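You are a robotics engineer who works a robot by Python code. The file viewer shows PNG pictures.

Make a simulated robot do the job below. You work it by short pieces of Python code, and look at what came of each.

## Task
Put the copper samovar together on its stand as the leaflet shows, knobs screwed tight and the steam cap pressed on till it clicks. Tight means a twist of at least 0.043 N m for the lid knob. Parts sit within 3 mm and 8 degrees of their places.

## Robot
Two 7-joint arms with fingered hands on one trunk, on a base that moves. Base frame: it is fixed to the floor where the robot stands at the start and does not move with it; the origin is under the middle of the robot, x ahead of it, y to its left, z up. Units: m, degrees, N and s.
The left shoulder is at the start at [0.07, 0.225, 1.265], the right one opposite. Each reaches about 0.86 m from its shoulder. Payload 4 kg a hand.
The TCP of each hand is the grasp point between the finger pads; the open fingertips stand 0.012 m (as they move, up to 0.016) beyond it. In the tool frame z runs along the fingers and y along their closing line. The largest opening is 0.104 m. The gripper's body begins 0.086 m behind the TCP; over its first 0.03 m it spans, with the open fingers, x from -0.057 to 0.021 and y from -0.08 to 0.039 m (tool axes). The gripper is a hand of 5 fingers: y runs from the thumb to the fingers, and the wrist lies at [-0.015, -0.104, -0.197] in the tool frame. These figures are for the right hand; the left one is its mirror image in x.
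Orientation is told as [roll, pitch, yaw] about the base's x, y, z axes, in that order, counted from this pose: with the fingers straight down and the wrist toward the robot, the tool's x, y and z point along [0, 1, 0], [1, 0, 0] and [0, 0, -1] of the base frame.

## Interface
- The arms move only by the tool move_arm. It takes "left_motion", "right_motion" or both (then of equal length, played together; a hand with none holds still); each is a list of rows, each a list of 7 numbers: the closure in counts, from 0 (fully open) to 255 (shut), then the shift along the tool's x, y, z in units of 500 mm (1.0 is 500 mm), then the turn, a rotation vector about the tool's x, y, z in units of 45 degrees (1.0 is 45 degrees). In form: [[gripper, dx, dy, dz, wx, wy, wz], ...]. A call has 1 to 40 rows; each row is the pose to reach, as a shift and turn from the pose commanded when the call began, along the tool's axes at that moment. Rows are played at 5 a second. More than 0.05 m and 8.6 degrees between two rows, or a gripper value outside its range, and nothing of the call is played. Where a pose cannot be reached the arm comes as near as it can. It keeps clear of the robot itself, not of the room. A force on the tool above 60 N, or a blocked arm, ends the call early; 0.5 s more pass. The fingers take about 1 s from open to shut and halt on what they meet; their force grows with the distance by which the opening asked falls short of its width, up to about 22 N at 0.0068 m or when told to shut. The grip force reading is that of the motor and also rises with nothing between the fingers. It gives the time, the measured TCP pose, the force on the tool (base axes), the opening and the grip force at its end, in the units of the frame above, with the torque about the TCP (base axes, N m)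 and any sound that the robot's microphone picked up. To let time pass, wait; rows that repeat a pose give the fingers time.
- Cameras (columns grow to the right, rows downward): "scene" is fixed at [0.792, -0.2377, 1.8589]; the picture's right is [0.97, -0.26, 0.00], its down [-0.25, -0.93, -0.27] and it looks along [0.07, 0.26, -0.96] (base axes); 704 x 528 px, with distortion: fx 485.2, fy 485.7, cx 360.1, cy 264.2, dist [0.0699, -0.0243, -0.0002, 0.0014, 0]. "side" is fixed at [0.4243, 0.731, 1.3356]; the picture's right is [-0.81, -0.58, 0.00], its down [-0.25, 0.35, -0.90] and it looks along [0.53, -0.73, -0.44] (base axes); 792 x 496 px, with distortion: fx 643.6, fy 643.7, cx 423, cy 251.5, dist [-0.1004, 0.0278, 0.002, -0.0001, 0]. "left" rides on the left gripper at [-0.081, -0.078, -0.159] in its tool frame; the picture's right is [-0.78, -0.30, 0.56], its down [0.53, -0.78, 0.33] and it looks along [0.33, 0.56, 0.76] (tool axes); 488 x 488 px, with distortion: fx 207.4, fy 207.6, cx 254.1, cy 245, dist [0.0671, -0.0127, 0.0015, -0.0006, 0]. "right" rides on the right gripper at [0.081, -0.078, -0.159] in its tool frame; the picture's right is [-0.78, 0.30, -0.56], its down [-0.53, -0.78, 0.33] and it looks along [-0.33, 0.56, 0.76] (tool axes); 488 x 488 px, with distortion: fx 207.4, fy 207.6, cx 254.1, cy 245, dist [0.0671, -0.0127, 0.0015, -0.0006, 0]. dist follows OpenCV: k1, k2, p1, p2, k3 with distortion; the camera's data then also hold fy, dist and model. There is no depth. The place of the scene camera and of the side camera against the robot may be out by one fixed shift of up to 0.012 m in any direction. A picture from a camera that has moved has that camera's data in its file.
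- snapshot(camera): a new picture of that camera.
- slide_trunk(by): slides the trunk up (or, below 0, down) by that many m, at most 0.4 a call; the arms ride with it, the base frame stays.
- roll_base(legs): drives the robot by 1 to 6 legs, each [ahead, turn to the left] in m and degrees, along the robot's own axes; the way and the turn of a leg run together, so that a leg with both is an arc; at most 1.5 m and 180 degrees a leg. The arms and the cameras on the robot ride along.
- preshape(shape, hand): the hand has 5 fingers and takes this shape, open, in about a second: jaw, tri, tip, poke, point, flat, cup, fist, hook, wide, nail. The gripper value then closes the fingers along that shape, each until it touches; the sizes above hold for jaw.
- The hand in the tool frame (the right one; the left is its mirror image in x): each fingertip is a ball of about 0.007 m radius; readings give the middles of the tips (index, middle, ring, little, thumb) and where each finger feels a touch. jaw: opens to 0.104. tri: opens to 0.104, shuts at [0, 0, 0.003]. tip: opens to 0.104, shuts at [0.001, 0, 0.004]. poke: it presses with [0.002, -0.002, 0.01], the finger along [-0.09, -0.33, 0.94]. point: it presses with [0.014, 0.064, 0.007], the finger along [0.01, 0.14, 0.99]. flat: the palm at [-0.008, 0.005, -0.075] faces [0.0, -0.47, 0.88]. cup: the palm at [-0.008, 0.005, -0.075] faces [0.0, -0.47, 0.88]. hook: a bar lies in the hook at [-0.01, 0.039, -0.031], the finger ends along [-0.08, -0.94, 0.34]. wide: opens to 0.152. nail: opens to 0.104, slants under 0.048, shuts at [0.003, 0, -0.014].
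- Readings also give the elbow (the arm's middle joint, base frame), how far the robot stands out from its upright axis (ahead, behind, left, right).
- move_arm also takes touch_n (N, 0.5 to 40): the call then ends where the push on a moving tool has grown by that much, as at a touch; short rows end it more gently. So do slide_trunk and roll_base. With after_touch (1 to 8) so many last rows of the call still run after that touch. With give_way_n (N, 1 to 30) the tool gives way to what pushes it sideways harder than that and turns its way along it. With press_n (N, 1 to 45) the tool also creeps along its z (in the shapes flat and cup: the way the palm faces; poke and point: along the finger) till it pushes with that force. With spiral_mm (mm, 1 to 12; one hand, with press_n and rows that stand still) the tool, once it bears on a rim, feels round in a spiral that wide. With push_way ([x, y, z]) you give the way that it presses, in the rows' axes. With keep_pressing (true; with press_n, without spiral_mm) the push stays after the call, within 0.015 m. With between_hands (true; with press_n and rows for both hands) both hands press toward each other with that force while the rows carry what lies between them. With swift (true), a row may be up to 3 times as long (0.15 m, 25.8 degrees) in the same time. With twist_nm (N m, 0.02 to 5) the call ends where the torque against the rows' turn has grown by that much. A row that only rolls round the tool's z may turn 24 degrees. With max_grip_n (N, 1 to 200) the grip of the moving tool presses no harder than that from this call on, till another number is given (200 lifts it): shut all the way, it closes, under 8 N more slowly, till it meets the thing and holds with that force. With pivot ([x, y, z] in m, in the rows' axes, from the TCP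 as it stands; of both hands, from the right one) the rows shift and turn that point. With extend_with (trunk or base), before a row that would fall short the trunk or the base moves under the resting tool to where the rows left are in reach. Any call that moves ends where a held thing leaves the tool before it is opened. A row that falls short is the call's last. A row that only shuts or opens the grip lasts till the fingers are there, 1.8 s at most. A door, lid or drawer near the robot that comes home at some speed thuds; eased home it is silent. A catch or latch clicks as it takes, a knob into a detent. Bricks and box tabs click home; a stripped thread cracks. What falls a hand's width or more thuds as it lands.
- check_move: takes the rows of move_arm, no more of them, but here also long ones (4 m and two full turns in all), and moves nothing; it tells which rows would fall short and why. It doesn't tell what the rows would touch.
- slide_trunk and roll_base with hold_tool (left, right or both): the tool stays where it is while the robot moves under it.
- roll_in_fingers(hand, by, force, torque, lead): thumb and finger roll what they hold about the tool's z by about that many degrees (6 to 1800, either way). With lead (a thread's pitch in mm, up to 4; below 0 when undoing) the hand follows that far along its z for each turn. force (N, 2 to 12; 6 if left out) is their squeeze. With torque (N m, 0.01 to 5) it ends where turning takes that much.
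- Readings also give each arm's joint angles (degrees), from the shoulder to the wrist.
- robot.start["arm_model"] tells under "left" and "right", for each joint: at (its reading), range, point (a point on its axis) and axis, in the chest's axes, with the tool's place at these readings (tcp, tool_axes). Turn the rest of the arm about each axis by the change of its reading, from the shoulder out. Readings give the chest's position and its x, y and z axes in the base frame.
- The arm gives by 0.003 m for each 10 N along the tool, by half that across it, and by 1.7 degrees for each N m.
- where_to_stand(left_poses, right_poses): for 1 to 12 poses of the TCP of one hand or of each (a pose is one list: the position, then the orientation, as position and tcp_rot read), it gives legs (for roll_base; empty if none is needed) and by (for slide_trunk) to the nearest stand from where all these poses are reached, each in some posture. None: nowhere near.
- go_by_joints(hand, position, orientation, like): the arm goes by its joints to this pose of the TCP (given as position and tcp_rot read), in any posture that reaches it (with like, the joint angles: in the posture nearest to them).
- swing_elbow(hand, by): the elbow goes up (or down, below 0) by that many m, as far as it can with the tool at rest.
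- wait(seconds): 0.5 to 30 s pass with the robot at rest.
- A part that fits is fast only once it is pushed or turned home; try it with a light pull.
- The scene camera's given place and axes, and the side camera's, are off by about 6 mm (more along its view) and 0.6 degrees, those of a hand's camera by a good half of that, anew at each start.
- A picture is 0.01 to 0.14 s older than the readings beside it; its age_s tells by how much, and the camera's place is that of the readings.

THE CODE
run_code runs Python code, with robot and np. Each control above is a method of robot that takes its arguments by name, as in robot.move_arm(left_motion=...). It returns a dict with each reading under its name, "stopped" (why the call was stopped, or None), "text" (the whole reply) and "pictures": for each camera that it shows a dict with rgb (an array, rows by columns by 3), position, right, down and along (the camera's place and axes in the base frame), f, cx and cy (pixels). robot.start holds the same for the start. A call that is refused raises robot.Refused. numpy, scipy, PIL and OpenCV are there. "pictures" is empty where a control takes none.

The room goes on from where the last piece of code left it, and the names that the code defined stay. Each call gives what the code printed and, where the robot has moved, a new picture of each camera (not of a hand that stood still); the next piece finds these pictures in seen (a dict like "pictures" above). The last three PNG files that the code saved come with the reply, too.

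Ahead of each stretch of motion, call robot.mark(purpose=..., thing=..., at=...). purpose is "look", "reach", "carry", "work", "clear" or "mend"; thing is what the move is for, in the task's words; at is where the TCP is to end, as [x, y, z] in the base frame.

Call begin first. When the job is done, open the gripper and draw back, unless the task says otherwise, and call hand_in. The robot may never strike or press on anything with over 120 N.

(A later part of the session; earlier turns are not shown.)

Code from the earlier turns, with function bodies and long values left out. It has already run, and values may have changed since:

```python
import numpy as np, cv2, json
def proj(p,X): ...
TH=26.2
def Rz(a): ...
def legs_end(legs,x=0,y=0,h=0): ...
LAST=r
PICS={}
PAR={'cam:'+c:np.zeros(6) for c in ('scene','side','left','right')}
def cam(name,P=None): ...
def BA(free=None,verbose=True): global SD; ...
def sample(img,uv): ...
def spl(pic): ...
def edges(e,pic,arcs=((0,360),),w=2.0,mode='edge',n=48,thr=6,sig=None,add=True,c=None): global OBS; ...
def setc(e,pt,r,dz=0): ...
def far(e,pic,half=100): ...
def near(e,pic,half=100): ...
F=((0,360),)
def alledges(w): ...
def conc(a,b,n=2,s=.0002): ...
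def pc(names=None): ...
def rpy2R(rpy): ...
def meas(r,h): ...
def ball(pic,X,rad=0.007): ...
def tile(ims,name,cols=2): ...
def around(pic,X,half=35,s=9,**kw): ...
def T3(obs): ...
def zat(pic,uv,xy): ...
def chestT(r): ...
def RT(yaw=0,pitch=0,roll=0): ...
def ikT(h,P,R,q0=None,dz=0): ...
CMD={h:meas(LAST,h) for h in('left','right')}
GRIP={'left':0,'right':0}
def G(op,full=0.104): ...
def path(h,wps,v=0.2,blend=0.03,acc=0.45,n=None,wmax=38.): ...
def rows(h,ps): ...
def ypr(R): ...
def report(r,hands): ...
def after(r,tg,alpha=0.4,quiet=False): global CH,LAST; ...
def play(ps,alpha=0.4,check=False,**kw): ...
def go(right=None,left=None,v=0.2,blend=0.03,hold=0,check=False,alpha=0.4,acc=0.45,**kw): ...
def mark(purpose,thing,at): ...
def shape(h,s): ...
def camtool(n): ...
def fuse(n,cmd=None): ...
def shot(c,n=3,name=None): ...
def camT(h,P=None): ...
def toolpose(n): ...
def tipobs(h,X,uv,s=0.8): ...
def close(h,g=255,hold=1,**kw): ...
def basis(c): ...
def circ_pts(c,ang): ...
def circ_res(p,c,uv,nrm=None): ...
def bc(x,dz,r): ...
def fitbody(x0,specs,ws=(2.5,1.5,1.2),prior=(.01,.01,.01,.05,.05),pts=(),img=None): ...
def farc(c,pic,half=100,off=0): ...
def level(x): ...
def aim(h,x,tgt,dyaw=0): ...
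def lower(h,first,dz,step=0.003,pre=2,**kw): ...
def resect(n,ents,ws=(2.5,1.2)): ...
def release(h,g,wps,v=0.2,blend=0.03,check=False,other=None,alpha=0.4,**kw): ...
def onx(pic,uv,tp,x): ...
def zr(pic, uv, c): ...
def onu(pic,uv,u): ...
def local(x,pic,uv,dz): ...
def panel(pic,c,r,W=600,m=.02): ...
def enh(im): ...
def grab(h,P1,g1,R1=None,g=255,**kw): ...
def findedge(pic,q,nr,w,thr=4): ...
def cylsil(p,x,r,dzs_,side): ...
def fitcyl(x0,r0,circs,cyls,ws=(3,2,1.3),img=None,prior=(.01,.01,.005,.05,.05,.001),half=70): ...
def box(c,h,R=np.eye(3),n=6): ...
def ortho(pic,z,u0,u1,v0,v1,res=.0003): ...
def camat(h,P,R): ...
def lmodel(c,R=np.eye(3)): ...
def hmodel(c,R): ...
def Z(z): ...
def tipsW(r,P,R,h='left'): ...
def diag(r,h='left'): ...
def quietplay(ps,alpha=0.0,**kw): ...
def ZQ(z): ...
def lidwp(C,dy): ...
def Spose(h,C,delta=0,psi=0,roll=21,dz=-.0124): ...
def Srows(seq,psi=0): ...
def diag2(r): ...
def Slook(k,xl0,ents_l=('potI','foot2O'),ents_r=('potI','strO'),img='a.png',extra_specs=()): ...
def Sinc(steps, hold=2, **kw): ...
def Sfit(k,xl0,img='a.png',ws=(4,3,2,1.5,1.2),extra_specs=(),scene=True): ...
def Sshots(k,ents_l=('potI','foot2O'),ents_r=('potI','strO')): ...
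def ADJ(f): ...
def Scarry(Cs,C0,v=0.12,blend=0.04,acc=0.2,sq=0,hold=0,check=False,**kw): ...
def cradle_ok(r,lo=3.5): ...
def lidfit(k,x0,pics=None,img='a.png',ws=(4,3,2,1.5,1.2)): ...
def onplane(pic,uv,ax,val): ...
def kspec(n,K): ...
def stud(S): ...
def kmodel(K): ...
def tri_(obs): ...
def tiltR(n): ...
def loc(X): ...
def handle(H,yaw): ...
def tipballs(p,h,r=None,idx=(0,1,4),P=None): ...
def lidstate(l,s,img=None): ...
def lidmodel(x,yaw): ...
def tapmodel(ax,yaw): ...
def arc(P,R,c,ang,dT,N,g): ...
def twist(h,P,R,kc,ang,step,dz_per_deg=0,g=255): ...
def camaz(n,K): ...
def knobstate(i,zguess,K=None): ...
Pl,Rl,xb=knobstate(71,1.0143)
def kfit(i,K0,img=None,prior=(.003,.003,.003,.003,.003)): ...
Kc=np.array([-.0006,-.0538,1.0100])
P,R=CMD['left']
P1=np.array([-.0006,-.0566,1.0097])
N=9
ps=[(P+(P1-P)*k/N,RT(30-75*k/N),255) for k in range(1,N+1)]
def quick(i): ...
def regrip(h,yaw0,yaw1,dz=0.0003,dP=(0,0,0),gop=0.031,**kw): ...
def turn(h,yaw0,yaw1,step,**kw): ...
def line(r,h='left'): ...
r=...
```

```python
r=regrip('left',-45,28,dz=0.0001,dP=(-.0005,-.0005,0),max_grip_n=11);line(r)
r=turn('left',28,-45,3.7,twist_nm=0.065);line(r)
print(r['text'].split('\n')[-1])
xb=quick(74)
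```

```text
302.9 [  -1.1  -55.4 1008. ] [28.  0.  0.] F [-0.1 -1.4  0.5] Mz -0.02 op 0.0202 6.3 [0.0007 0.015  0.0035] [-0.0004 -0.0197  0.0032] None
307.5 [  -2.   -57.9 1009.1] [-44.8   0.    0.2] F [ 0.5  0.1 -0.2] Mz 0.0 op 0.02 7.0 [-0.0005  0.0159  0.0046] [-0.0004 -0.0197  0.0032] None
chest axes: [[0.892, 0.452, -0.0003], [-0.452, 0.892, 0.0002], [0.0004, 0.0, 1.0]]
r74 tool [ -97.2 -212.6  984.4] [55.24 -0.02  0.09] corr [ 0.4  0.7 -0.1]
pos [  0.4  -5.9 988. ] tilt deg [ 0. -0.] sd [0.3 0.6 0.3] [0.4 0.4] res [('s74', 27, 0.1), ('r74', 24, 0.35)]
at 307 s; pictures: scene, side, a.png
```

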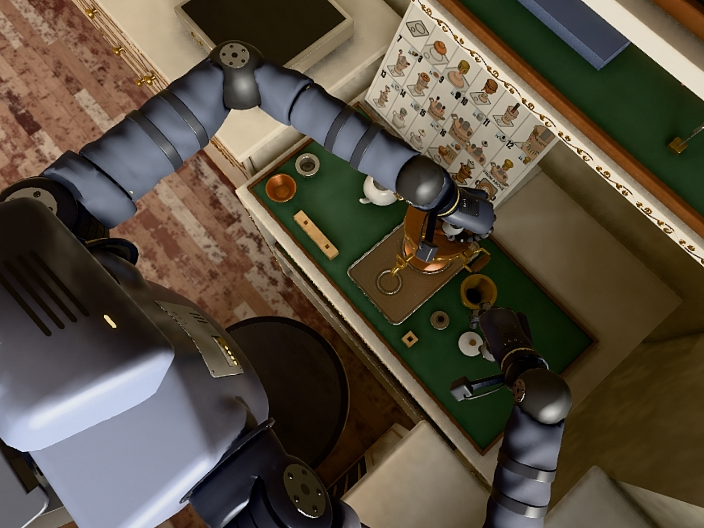

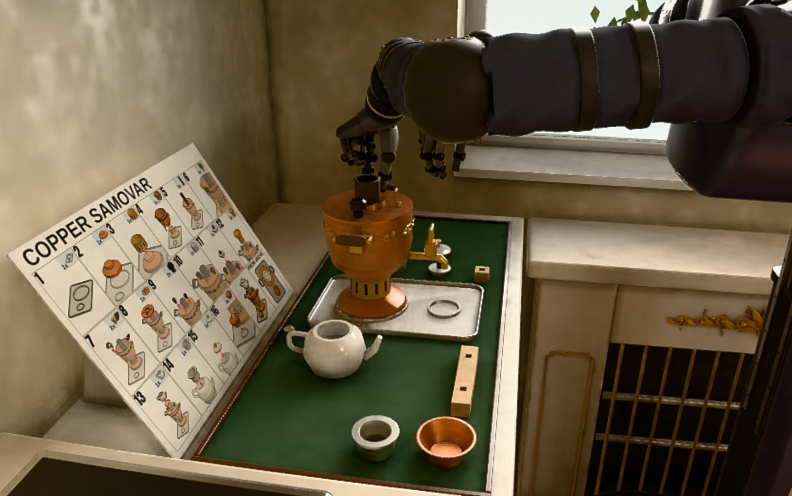

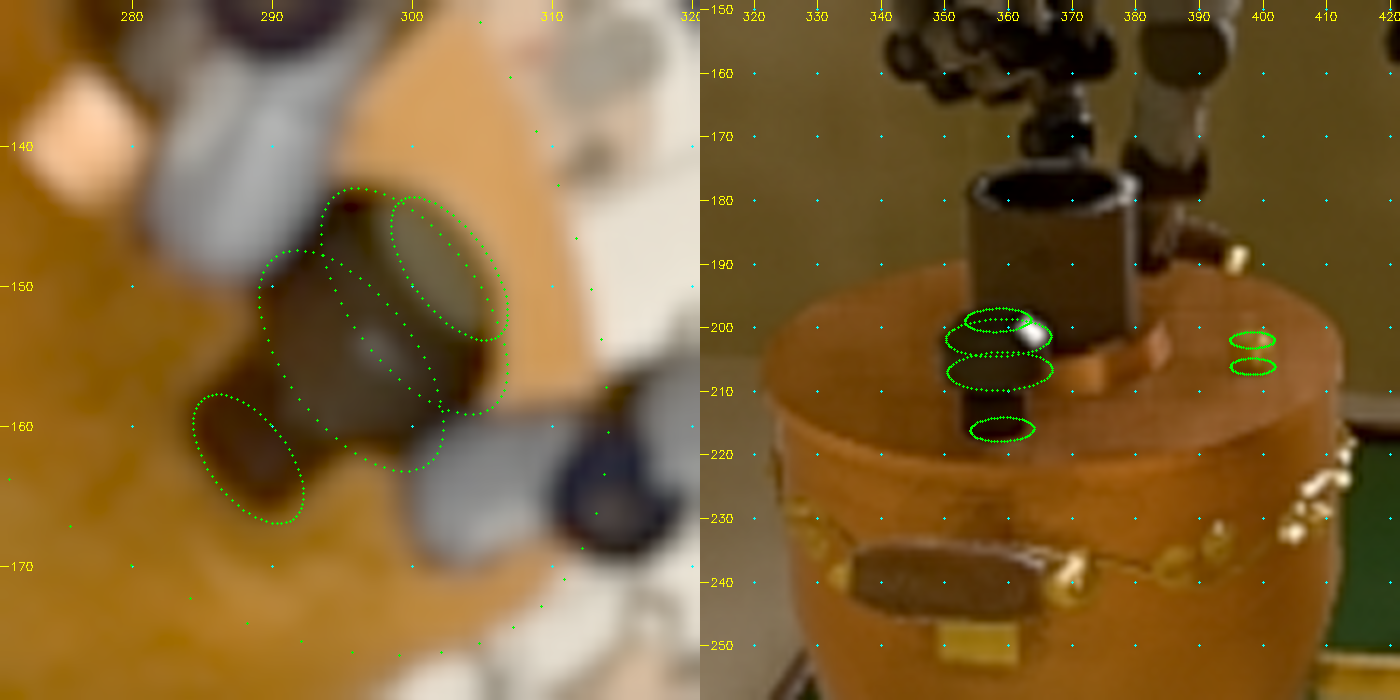

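```python
print(LAST['text'][:900])
def kh(i,img=None):
    l,rr,s='l%d'%i,'r%d'%i,'s%d'%i
    resect(l,['ringS','dampO','tlidO','crownO'] if i>=72 else ['ringS','dampO','crownO'])
    x=fitbody(np.r_[-.0003,-.006,.9875,0,0],[(0,.0701,l,[(120,360)]),(0,.0701,rr,[(120,330)]),(0,.0701,s,[(0,200)])],ws=(2,1.5,1.2),prior=(.02,.02,.02,.003,.003)) if s in PICS else fitbody(np.r_[-.0003,-.008,.9875,0,0],[(0,.0701,l,[(120,360)]),(0,.0701,rr,[(120,330)])],ws=(2,1.5,1.2),prior=(.02,.02,.02,.003,.003))
    K0=x[:3]+[-.0008,-.0492,.028 if i>70 else .030];a=camaz(l,K0);b=camaz(rr,K0)
    sp=[(-.0043,.0117,l,((a+100,a+260),),dict(thr=3)),(-.027,.0070,l,((a-35,a+65),),dict(thr=2)),(-.027,.0070,rr,((b-88,b+88),),dict(thr=3)),(0,.0070,rr,F,dict(thr=2))]
    k=fitbody(np.r_[K0,0,0],sp,ws=(1.5,1.2),prior=(.003,.003,.003,.002,.002),img=img)
    print(i,'rel',((k[:3]-x[:3])*1e3).round(1));return k,x
for i in (70,71,72,73): kh(i)
k,x=kh(74,'a.png')
```

```text
t: 307.5
left_position: [1.0509, -0.0133, 1.0091]
left_tcp_rot: [0.2, 0.0, -18.6]
left_force: [0.4, 0.3, -0.2]
left_torque: [0.02, 0.02, 0.0]
left_opening: 0.02
left_gripper_force: 7.0
left_shape: tip
left_fingertips: [[-0.0005, 0.0159, 0.0046], [0.0079, -0.002, -0.0585], [0.0248, -0.0037, -0.0658], [0.0378, -0.0055, -0.0694], [-0.0004, -0.0197, 0.0032]]
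left_touch: [[-0.0006, 0.0118, 0.0051], -, -, -, [0.0012, -0.0123, 0.0034]]
left_joint angles: [84.6, 11.9, -93.4, 86.3, 63.4, -53.9, 37.1]
left_elbow: [0.7326, 0.2518, 1.2311]
right_position: [1.0324, -0.1948, 0.9848]
right_tcp_rot: [0.2, -0.1, 81.5]
right_force: [-1.0, -0.6, 0.0]
right_torque: [-0.02, -0.02, 0.01]
right_opening: 0.0297
right_gripper_force: 0.0
right_shape: tri
right_fingertips: [[0.0086, 0.0218, 0.0042], [-0.0083, 0.0228, 0.0041], [-0.0252, -0.0075, -0.056], [-0.0365, -0.0081, -0.0617], [0.0004, -0.0229, 0.0034]]
right
l70 tool [  -0.6  -56.9 1011.4] [-0.03  0.49 -0.98] corr [-0.2 -0.3  0.2]
pos [ -1.   -8.  987.2] tilt deg [0.1 0.5] sd [0.2 0.3 0.3] [0.2 0.3] res [('l70', 30, 0.16), ('r70', 28, 0.18)]
pos [  -1.9  -57.3 1017.6] tilt deg [-0. -0.] sd [0.3 0.2 0.2] [0.1 0.1] res [('l70', 22, 0.38), ('l70', 14, 0.13), ('r70', 24, 0.09), ('r70', 45, 0.08)]
70 rel [ -0.9 -49.3  30.3]
l71 tool [  -0.   -57.  1010.1] [-0.12  0.62 -1.01] corr [0.4 0.3 0.4]
pos [ -0.4  -4.7 987.8] tilt deg [-0.1  0. ] sd [0.1 0.2 0.2] [0.2 0.2] res [('l71', 31, 0.12), ('r71', 26, 0.24), ('s71', 27, 0.13)]
pos [  -0.8  -53.7 1016. ] tilt deg [-0. -0.] sd [0.3 0.3 0.3] [0.1 0.1] res [('l71', 21, 0.21), ('l71', 14, 0.37), ('r71', 24, 0.03), ('r71', 48, 0.14)]
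71 rel [ -0.4 -49.   28.2]
l72 tool [  -2.   -55.5 1010.4] [-45.18   0.08   0.02] corr [0.1 0.3 0.6]
pos [ -0.4  -6.7 987.9] tilt deg [-0. -0.] sd [0.1 0.2 0.2] [0.2 0.2] res [('l72', 27, 0.07), ('r72', 26, 0.23), ('s72', 26, 0.18)]
pos [  -1.2  -56.2 1016.2] tilt deg [-0. -0.] sd [0.3 0.3 0.3] [0.1 0.1] res [('l72', 22, 0.58), ('l72', 14, 0.16), ('r72', 24, 0.16), ('r72', 45, 0.2)]
72 rel [ -0.8 -49.6  28.3]
l73 tool [  -0.6  -56.  1009.1] [-44.95   0.15   0.06] corr [-0.8  0.   0.3]
pos [  0.3  -6.2 987.7] tilt deg [-0.1 -0. ] sd [0.2 0.2 0.2] [0.2 0.2] res [('l73', 28, 0.17), ('r73', 24, 0.43), ('s73', 26, 0.11)]
pos [  -1.6  -54.8 1015. ] tilt deg [-0. -0.] sd [0.2 0.2 0.2] [0.1 0.1] res [('l73', 20, 0.21), ('l73', 13, 0.1), ('r73', 24, 0.07), ('r73', 45, 0.06)]
73 rel [ -2.  -48.6  27.3]
l74 tool [  -2.1  -57.2 1008.8] [-44.85   0.05   0.22] corr [0.2 0.9 0.2]
pos [  0.7  -6.4 987.9] tilt deg [0. 0.] sd [0.1 0.2 0.2] [0.2 0.2] res [('l74', 26, 0.1), ('r74', 25, 0.38), ('s74', 27, 0.11)]
pos [  -1.2  -55.1 1015.4] tilt deg [-0. -0.] sd [0.3 0.2 0.2] [0.1 0.1] res [('l74', 21, 0.32), ('l74', 14, 0.25), ('r74', 24, 0.08), ('r74', 46, 0.18)]
74 rel [ -2.  -48.7  27.5]
at 307 s; pictures: a.png
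```

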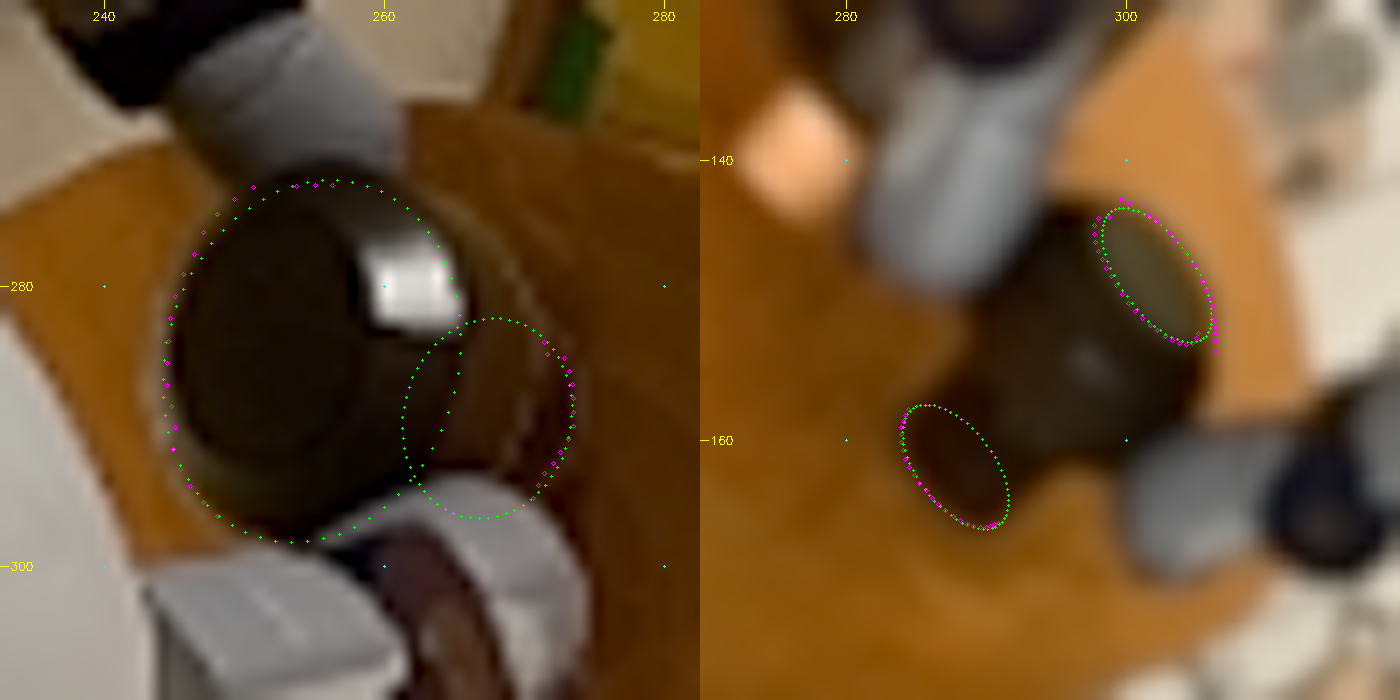

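```python
P,R=toolpose('l74');CMD['left']=(P,RT(-45))
tgt=np.array([-.0011,-.0553,1.0096])
r=regrip('left',-45,28,dz=0,dP=tgt-P,max_grip_n=12);line(r)
r=turn('left',28,-45,4.6,twist_nm=0.065);line(r)
```

```text
310.3 [  -1.5  -53.4 1009.6] [28.1  0.   0.2] F [ 0.7 -0.1 -0.4] Mz 0.0 op 0.0217 11.9 [0.0002 0.0161 0.0046] [-0.0005 -0.0195  0.0024] None
313.9 [  -0.4  -54.2 1007.3] [-44.9  -0.1   0.3] F [-0.8 -0.4  0.2] Mz 0.01 op 0.0217 12.2 [0.0002 0.0161 0.0046] [-0.0008 -0.0179  0.0025] None
at 314 s; pictures: scene, side
```

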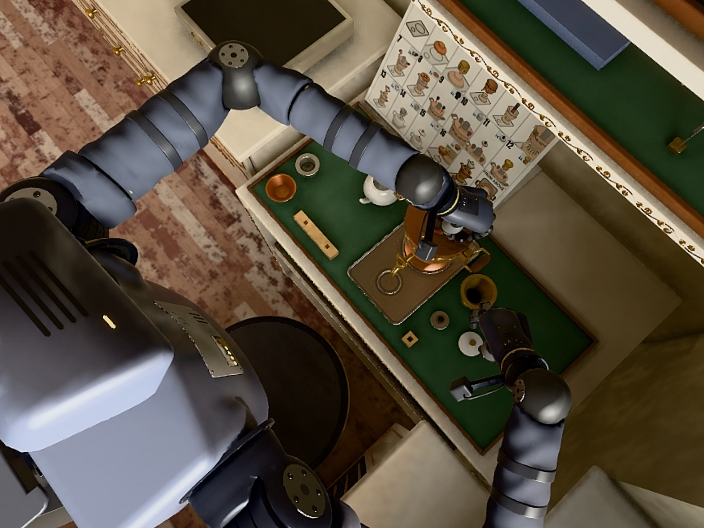

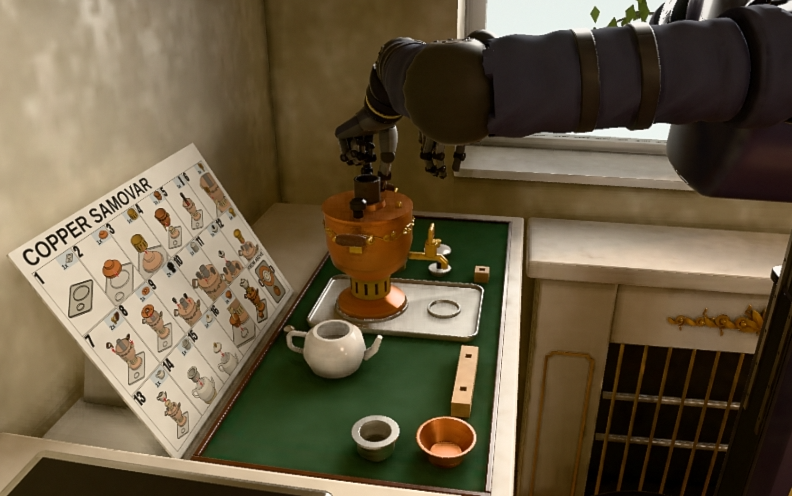

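```python
for k in range(3):
    r=regrip('left',-45,28,dz=0.0,dP=(-.0003,-.0004,0) if k==0 else (0,0,0),max_grip_n=12);m=line(r)
    if abs(m[0])>.002 or abs(m[1])>.0035 or r['stopped']: print('off');break
    r=turn('left',28,-45,5.3,twist_nm=0.065);m=line(r)
    if r['stopped'] or abs(m[0])>.002: break
for c,n in [('left','l75'),('right','r75'),('side','s75')]: shot(c,8,n)
resect('r75',['dampO','tlidO','ringS','strO','bowlO'])
k,x=kh(75,'a.png')
```

```text
317.4 [  -1.   -55.9 1008.6] [27.9 -0.1  0. ] F [ 0.3 -0.   0.3] Mz -0.03 op 0.0192 11.9 [0.0002 0.0161 0.0046] [-0.0002 -0.0181  0.0024] None
320.8 [  -1.1  -56.3 1008.8] [-25.6   0.    0.2] F [-1.4 -1.7 -0.7] Mz 0.08 op 0.0194 12.1 [0.0002 0.0161 0.0046] [-0.0019 -0.0169  0.0033] stopped in row 11 (left hand): the torque grew by the amount asked; the commanded pose is now the measured one
r75 tool [ -97.5 -212.9  984.5] [55.24 -0.05  0.08] corr [ 0.5  0.6 -0.1]
l75 tool [  -1.8  -56.5 1009.2] [-25.68   0.05   0.09] corr [0.2 0.3 1.5]
pos [  0.9  -6.1 987.9] tilt deg [-0.  0.] sd [0.1 0.2 0.2] [0.2 0.2] res [('l75', 29, 0.11), ('r75', 27, 0.3), ('s75', 27, 0.12)]
pos [   0.2  -53.7 1013.7] tilt deg [-0. -0.] sd [0.4 0.3 0.3] [0.1 0.2] res [('l75', 21, 0.66), ('l75', 13, 0.66), ('r75', 24, 0.17), ('r75', 43, 0.16)]
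75 rel [ -0.7 -47.5  25.8]
at 321 s; pictures: scene, left, side, a.png
```

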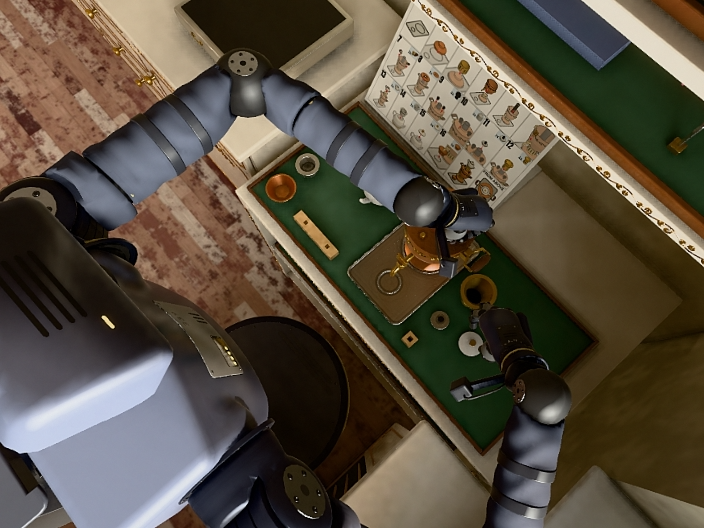

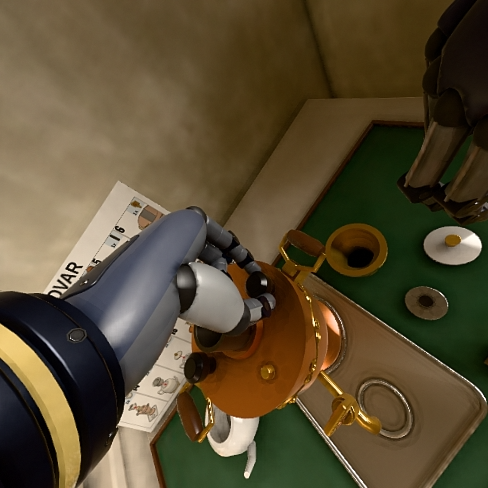

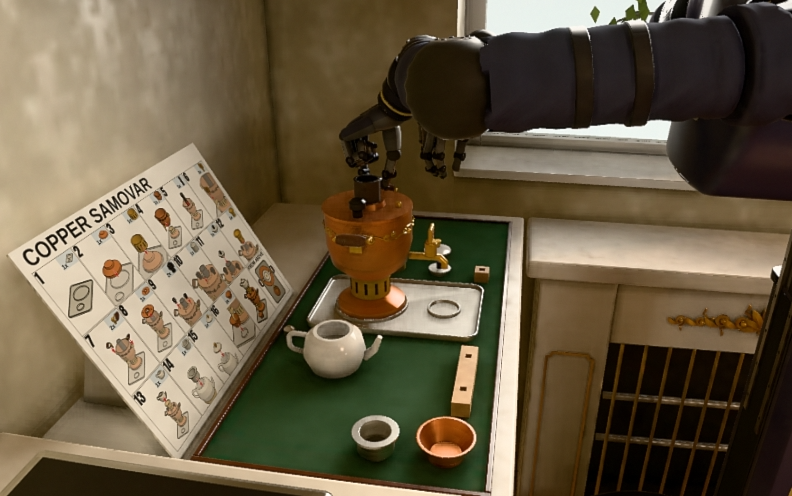

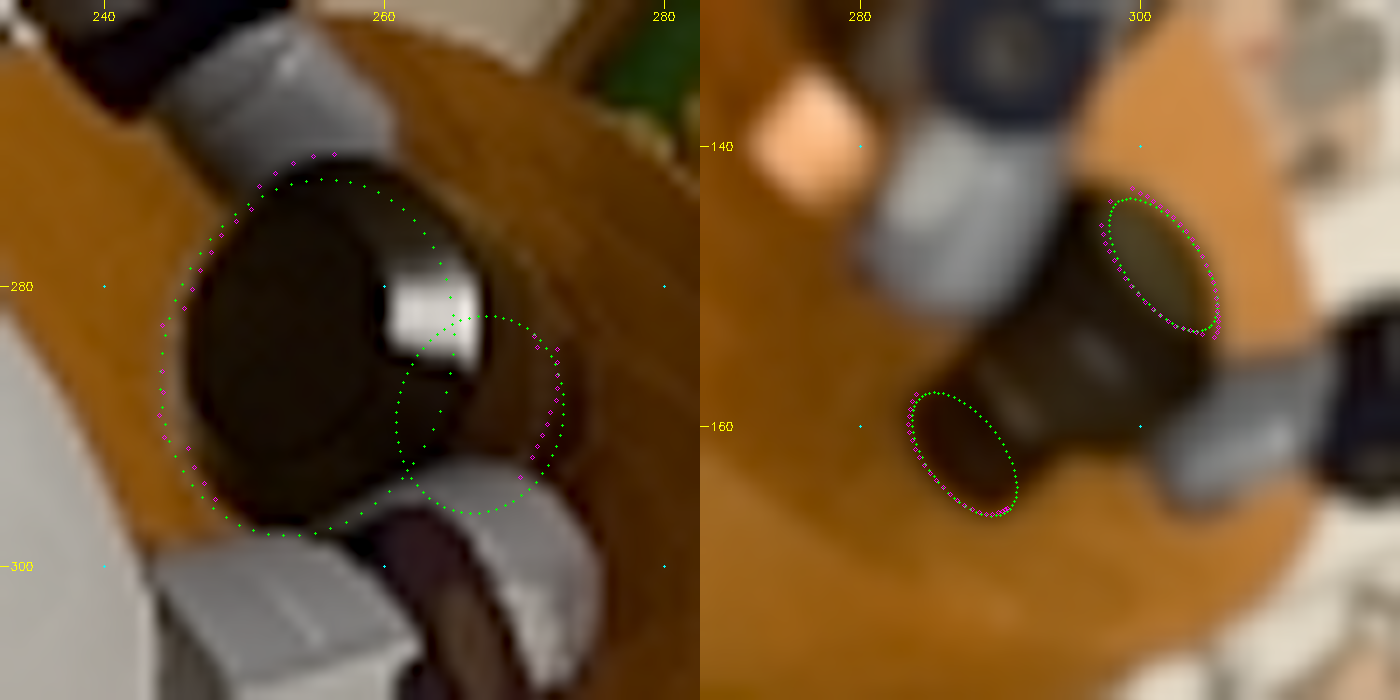

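```python
SC=np.array([.101,.108,.821])
def capm(S,r=.0085,h=.0135): return [np.r_[S,r],np.r_[S-[0,0,h],r]]
cands=[]
for n in PICS:
    p=cam(n);d=SC-p['position']
    if d@p['along']<=0.05: continue
    u,v=proj(p,SC);Hh,Ww=PICS[n]['rgb'].shape[:2]
    if 15<u<Ww-15 and 15<v<Hh-15 and n[0]=='l' and (d@p['along'])/np.linalg.norm(d)>.55: cands.append((np.linalg.norm(d),n))
cands.sort();print(cands[:30])
names=['l27','l43','l56','l57','c68','s68','l72','l49','l48']
ims=[]
for n in names:
    if n in PICS:
        im=around(n,SC-[0,0,.006],20,11.5,extra=capm(SC));cv2.putText(im,n,(10,440),0,1,(255,255,0),2);ims.append(im)
tile(ims,'a.png',3)
```

```text
[(np.float64(0.27861382735586854), 'l57'), (np.float64(0.3028314418602112), 'l56'), (np.float64(0.32683152334586446), 'l36'), (np.float64(0.3279904012276664), 'l35'), (np.float64(0.32984346768145756), 'l28'), (np.float64(0.33090562418455033), 'l34'), (np.float64(0.3312556736401606), 'l32'), (np.float64(0.3313396027383706), 'l37'), (np.float64(0.33136330432636374), 'l33'), (np.float64(0.33291689731902685), 'l29'), (np.float64(0.33576715956139447), 'l38'), (np.float64(0.3358869795932523), 'l39'), (np.float64(0.33784788398678356), 'l30'), (np.float64(0.3401794566657716), 'l31'), (np.float64(0.344253489955405), 'l27'), (np.float64(0.3522584538502579), 'l68'), (np.float64(0.3525539808682902), 'l41'), (np.float64(0.3617477410737868), 'l40'), (np.float64(0.36275507088768977), 'l24'), (np.float64(0.3637440589558292), 'l42'), (np.float64(0.37383536269779166), 'l44'), (np.float64(0.3760061765022798), 'l43'), (np.float64(0.3920500039549789), 'l55'), (np.float64(0.40500735010708416), 'l54'), (np.float64(0.4099868023913749), 'l65'), (np.float64(0.4131007579318821), 'l64'), (np.float64(0.4137777614014555), 'l66'), (np.float64(0.41577131989483357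), 'l50'), (np.float64(0.4159520083910956), 'l67'), (np.float64(0.4176486679615883), 'l62')]
at 321 s; pictures: a.png
```

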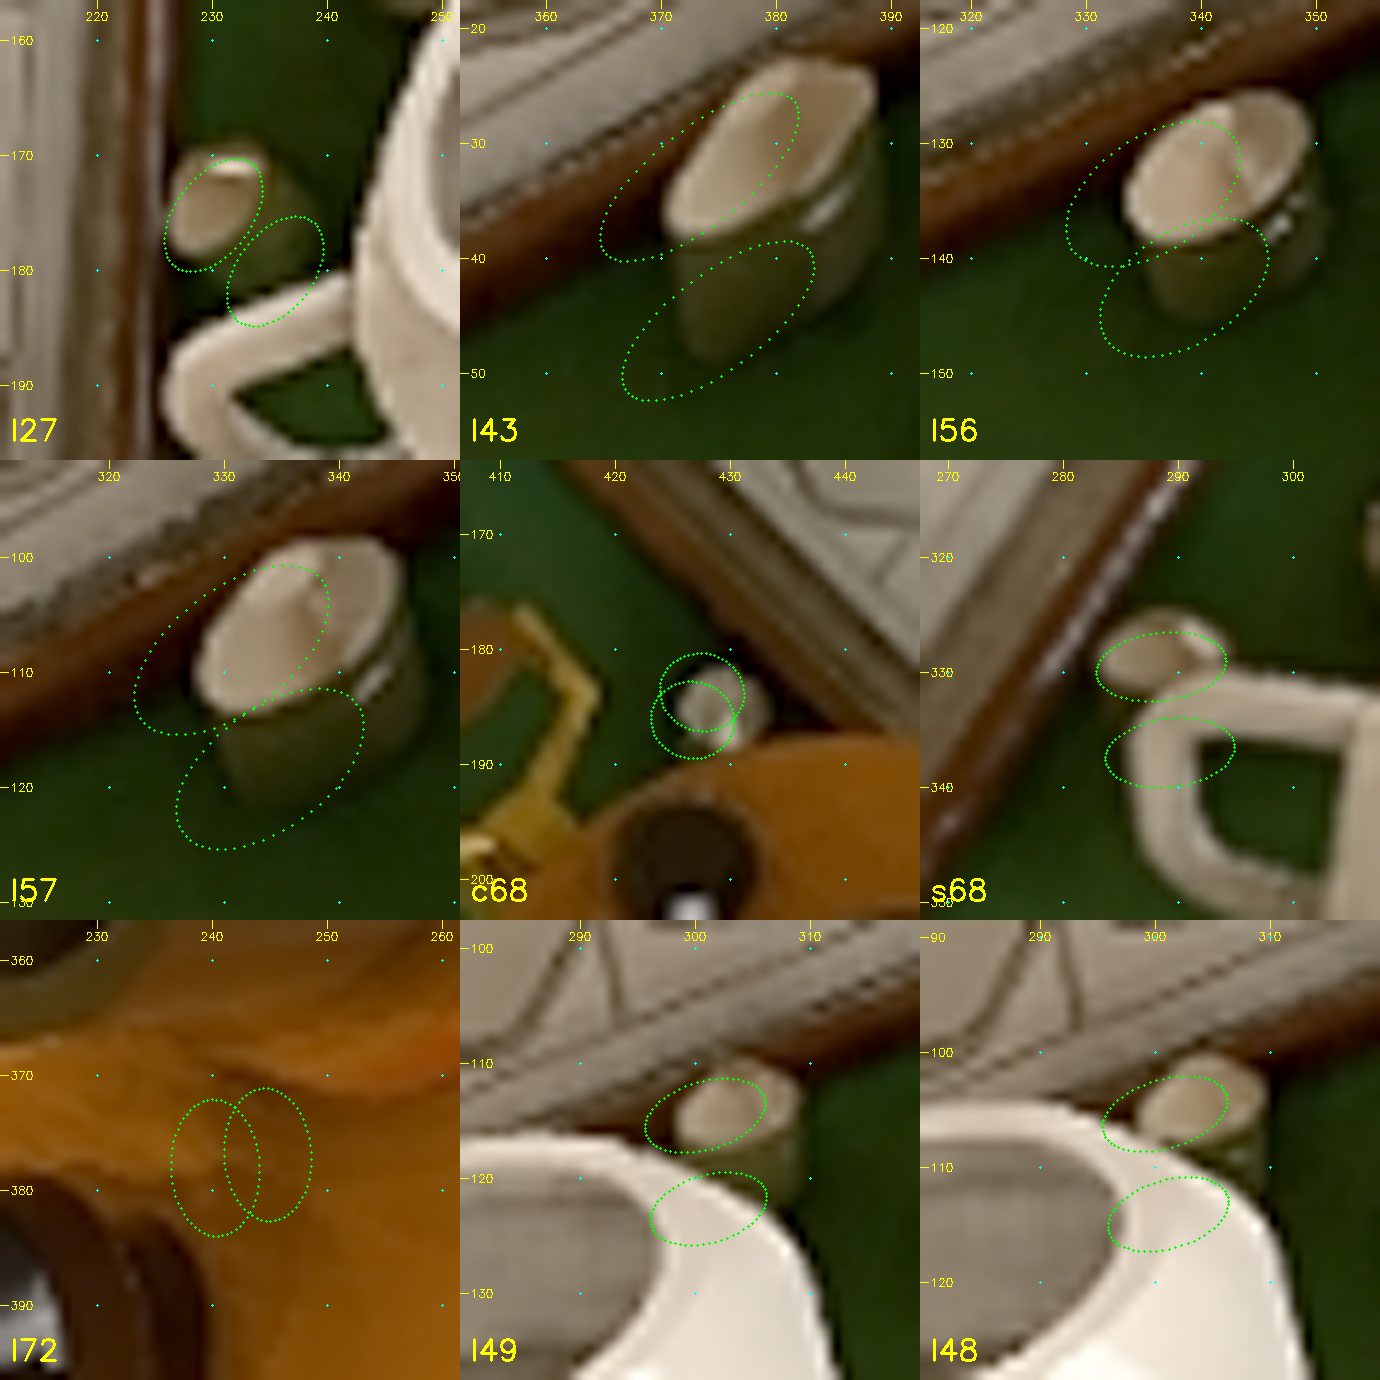

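```python
PAR['c:cap']=np.array([.102,.1025,.8205,.0085])
for w in (2.5,1.5,1.2):
    for n in ['l27','l43','l56','l57','l48','l49','c68']: edges('cap',n,w=w)
    BA(free=['c:cap'],verbose=False)
print(PAR['c:cap']*1e3)
SC=PAR['c:cap'][:3].copy()
ims=[]
for n in ['l27','l43','l56','l57']:
    im=around(n,SC-[0,0,.006],16,14.3,extra=capm(SC,PAR['c:cap'][3],SC[2]-.8076),ents=['cap'],gamma=.55);ims.append(im)
ims.append(panel('side1',3,1,W=400));ims.append(panel('l68',4,1,W=400))
tile(ims,'a.png',3)
tile([panel('l68',c,r_,W=600) for c,r_ in[(3,1),(4,1),(5,1),(3,2)]],'b.png',2)
```

```text
[102.6287 102.4605 819.1452   8.5354]
at 321 s; pictures: a.png, b.png
```

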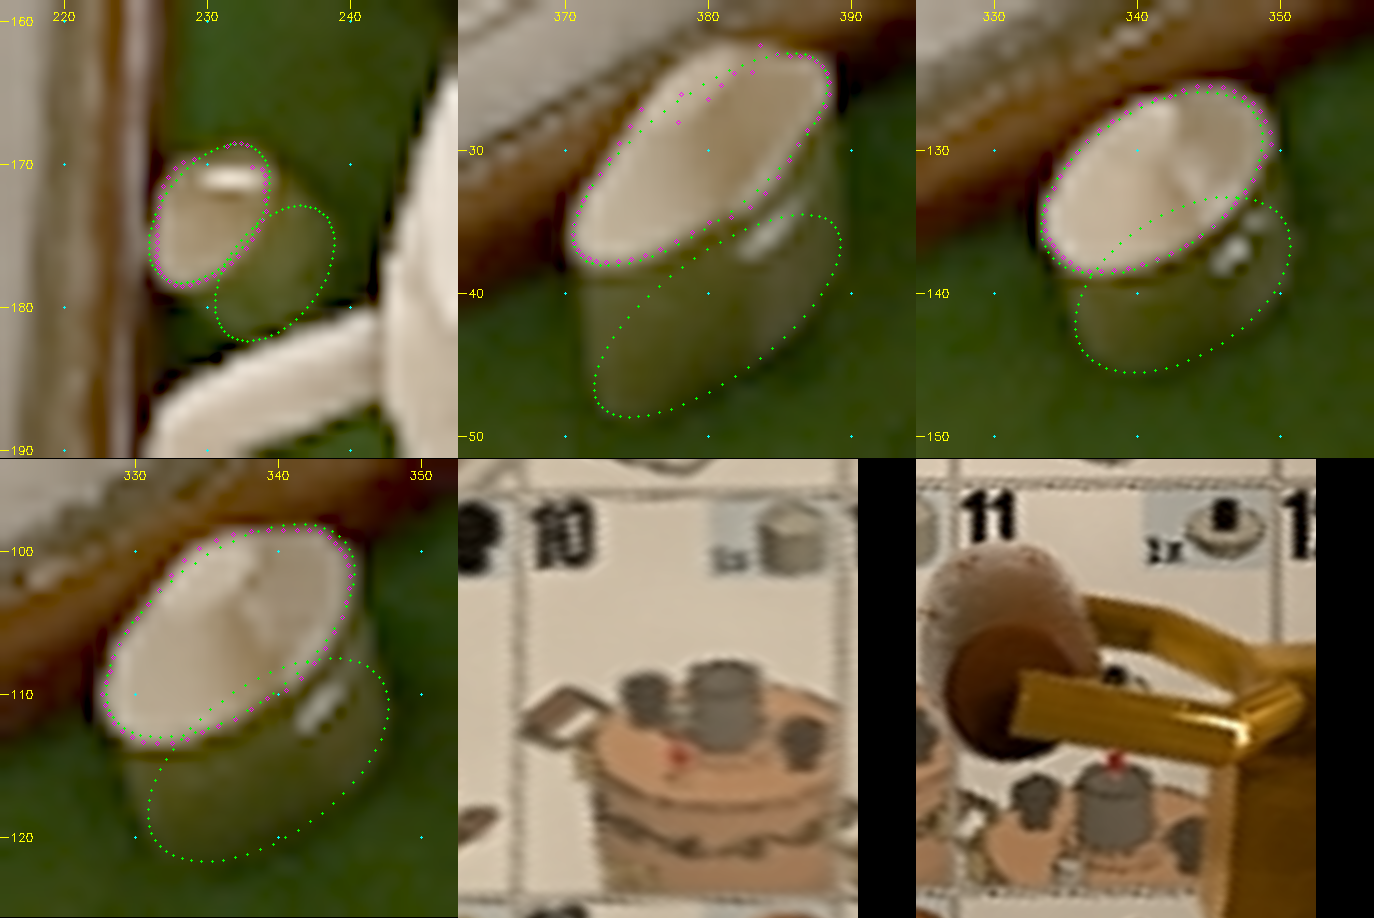

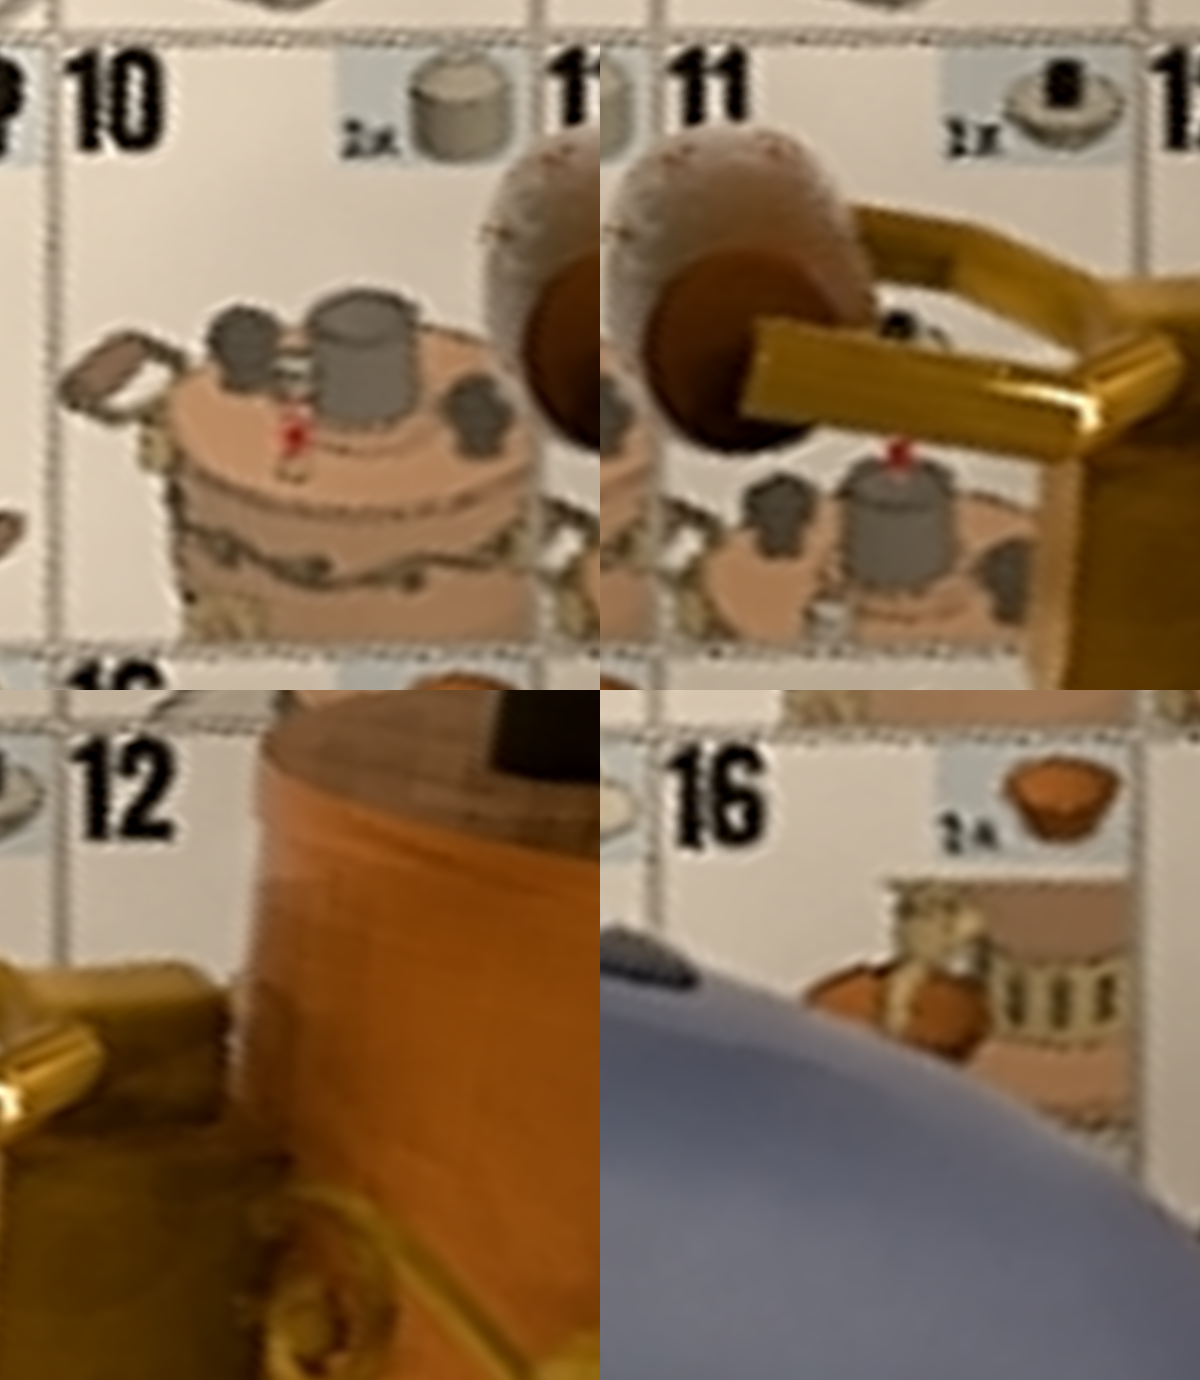

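```python
CMD['left']=meas(LAST,'left');Pl,Rl=CMD['left']
Rc=RT(-80,0,12);print(Rc.round(2))
gc=G(0.030)
SC=np.array([.1026,.1025,.8192])
Pg=np.array([SC[0],SC[1],.8175])-0.0035*Rc[:,2];print(Pg)
Ph=Pg-0.025*np.array([0,0,-1.])
wl=[(Pl+[0,0,.05],Rl),((.045,.03,1.06),RT(-55,0,6)),((.098,.102,1.01),Rc),((Ph[0],Ph[1],.93),Rc),(Ph,Rc)]
mark('reach','steam cap',Ph)
release('left',gc,wl,v=0.2,blend=0.03,check=True)
for nm,t in [('wrist',(.015,-.104,-.197)),('cam',(-.081,-.078,-.159)),('little knuckle',(.058,.045,-.07)),('little2',(.05,.045,-.04)),('thumb base',(0,-.075,-.07))]: print(nm,((Pg+Rc@np.array(t))*1e3).round(0))
```

```text
[[ 0.96  0.17  0.2 ]
 [ 0.17 -0.98  0.04]
 [ 0.21  0.   -0.98]]
[0.1019 0.1024 0.8209]
every row is in reach
left fingertips at the last pose, as now bent (base frame): [[1.083, 0.165, 0.842], [1.068, 0.176, 0.906], [1.079, 0.187, 0.915], [1.087, 0.194, 0.922], [1.061, 0.191, 0.843]]
wrist [  58.  200. 1017.]
cam [-22. 160. 960.]
little knuckle [151.  65. 901.]
little2 [150.  65. 870.]
thumb base [ 75. 174. 889.]
at 321 s; pictures: scene, side
```

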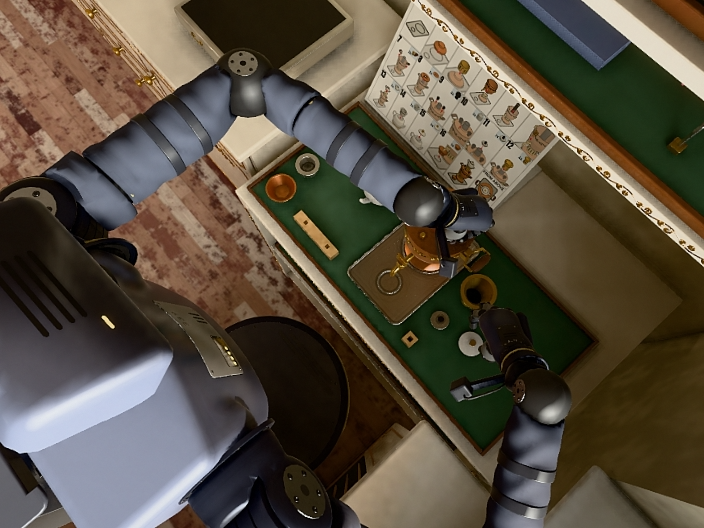

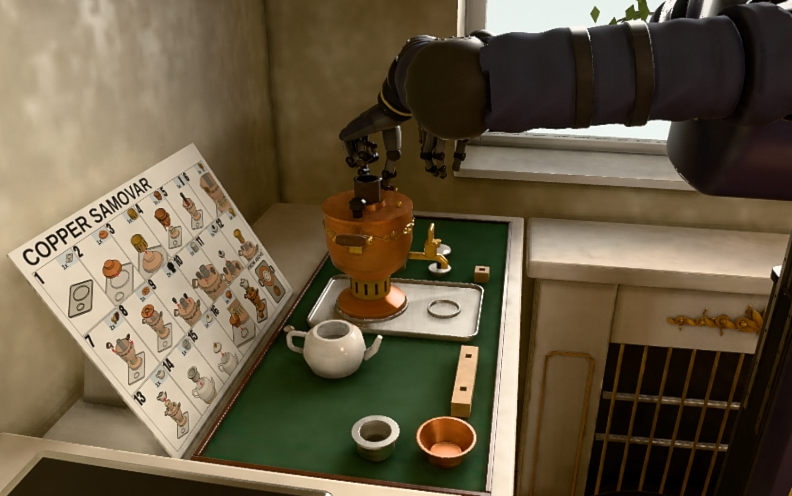

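```python
r=release('left',gc,wl,v=0.2,blend=0.03)
for c,n in [('left','l76'),('right','r76'),('side','s76'),('scene','c76')]: shot(c,8,n)
Pl,Rl=resect('l76',['potI','cap'])
ims=[around('l76',SC,35,10,extra=capm(SC,.0086,.0116)+tipballs('l76','left',idx=(0,4),P=(Pl,Rl))),around('s76',SC+[0,0,.04],70,5,extra=capm(SC,.0086,.0116)+tipballs('s76','left',idx=(0,1,2,3,4),P=(Pl,Rl)))]
resect('r76',['dampO','tlidO','ringS','strO','bowlO'])
xb=fitbody(np.r_[.0005,-.0062,.9877,0,0],[(0,.0701,'c76',[(0,360)]),(0.0428,.0163,'c76',None),(0,.0701,'s76',[(0,360)]),(0,.0701,'r76',[(90,360)])],ws=(2,1.5,1.2),prior=(.02,.02,.02,.2,.2))
ims+=[around('r76',xb[:3],55,6.3,extra=lidmodel(xb,-1.5)[:2]+[bc(xb,0,.0701)]),around('c76',xb[:3]+[-.02,0,-.02],65,5.3,extra=lidmodel(xb,-1.5)[:2]+[bc(xb,0,.0701)]+tapmodel(xb,0.4))]
tile(ims,'a.png')
```

```text
left miss mm [-0.1  1.6 -0.6] deg [-0.03  0.2  -0.3 ]
t 325.0 stopped: None
   left joints allow a turn about the tool's z of: [20.0, -20.0]
left P [101.8 104.  845.3] ypr [-80.3   0.   11.8] F [ 0.9  0.5 -0.3] M [-0.03  0.    0.02] open 0.0292 grip 0.0 tip q [63.8, 16.0, -79.9, 47.8, 98.4, -45.3, -67.8]
l76 tool [101.8 103.8 844.1] [-80.38  -0.1   11.85] corr [-0.1  0.9 -0.7]
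r76 tool [ -97.2 -212.6  984.6] [55.24 -0.02  0.06] corr [ 0.5  0.7 -0.1]
pos [ -0.1  -6.4 987.9] tilt deg [-0.3  0.5] sd [0.3 0.3 0.3] [0.3 0.2] res [('c76', 44, 0.24), ('c76', 46, 0.32), ('s76', 18, 0.48), ('r76', 29, 0.23)]
at 325 s; pictures: scene, left, side, a.png
```

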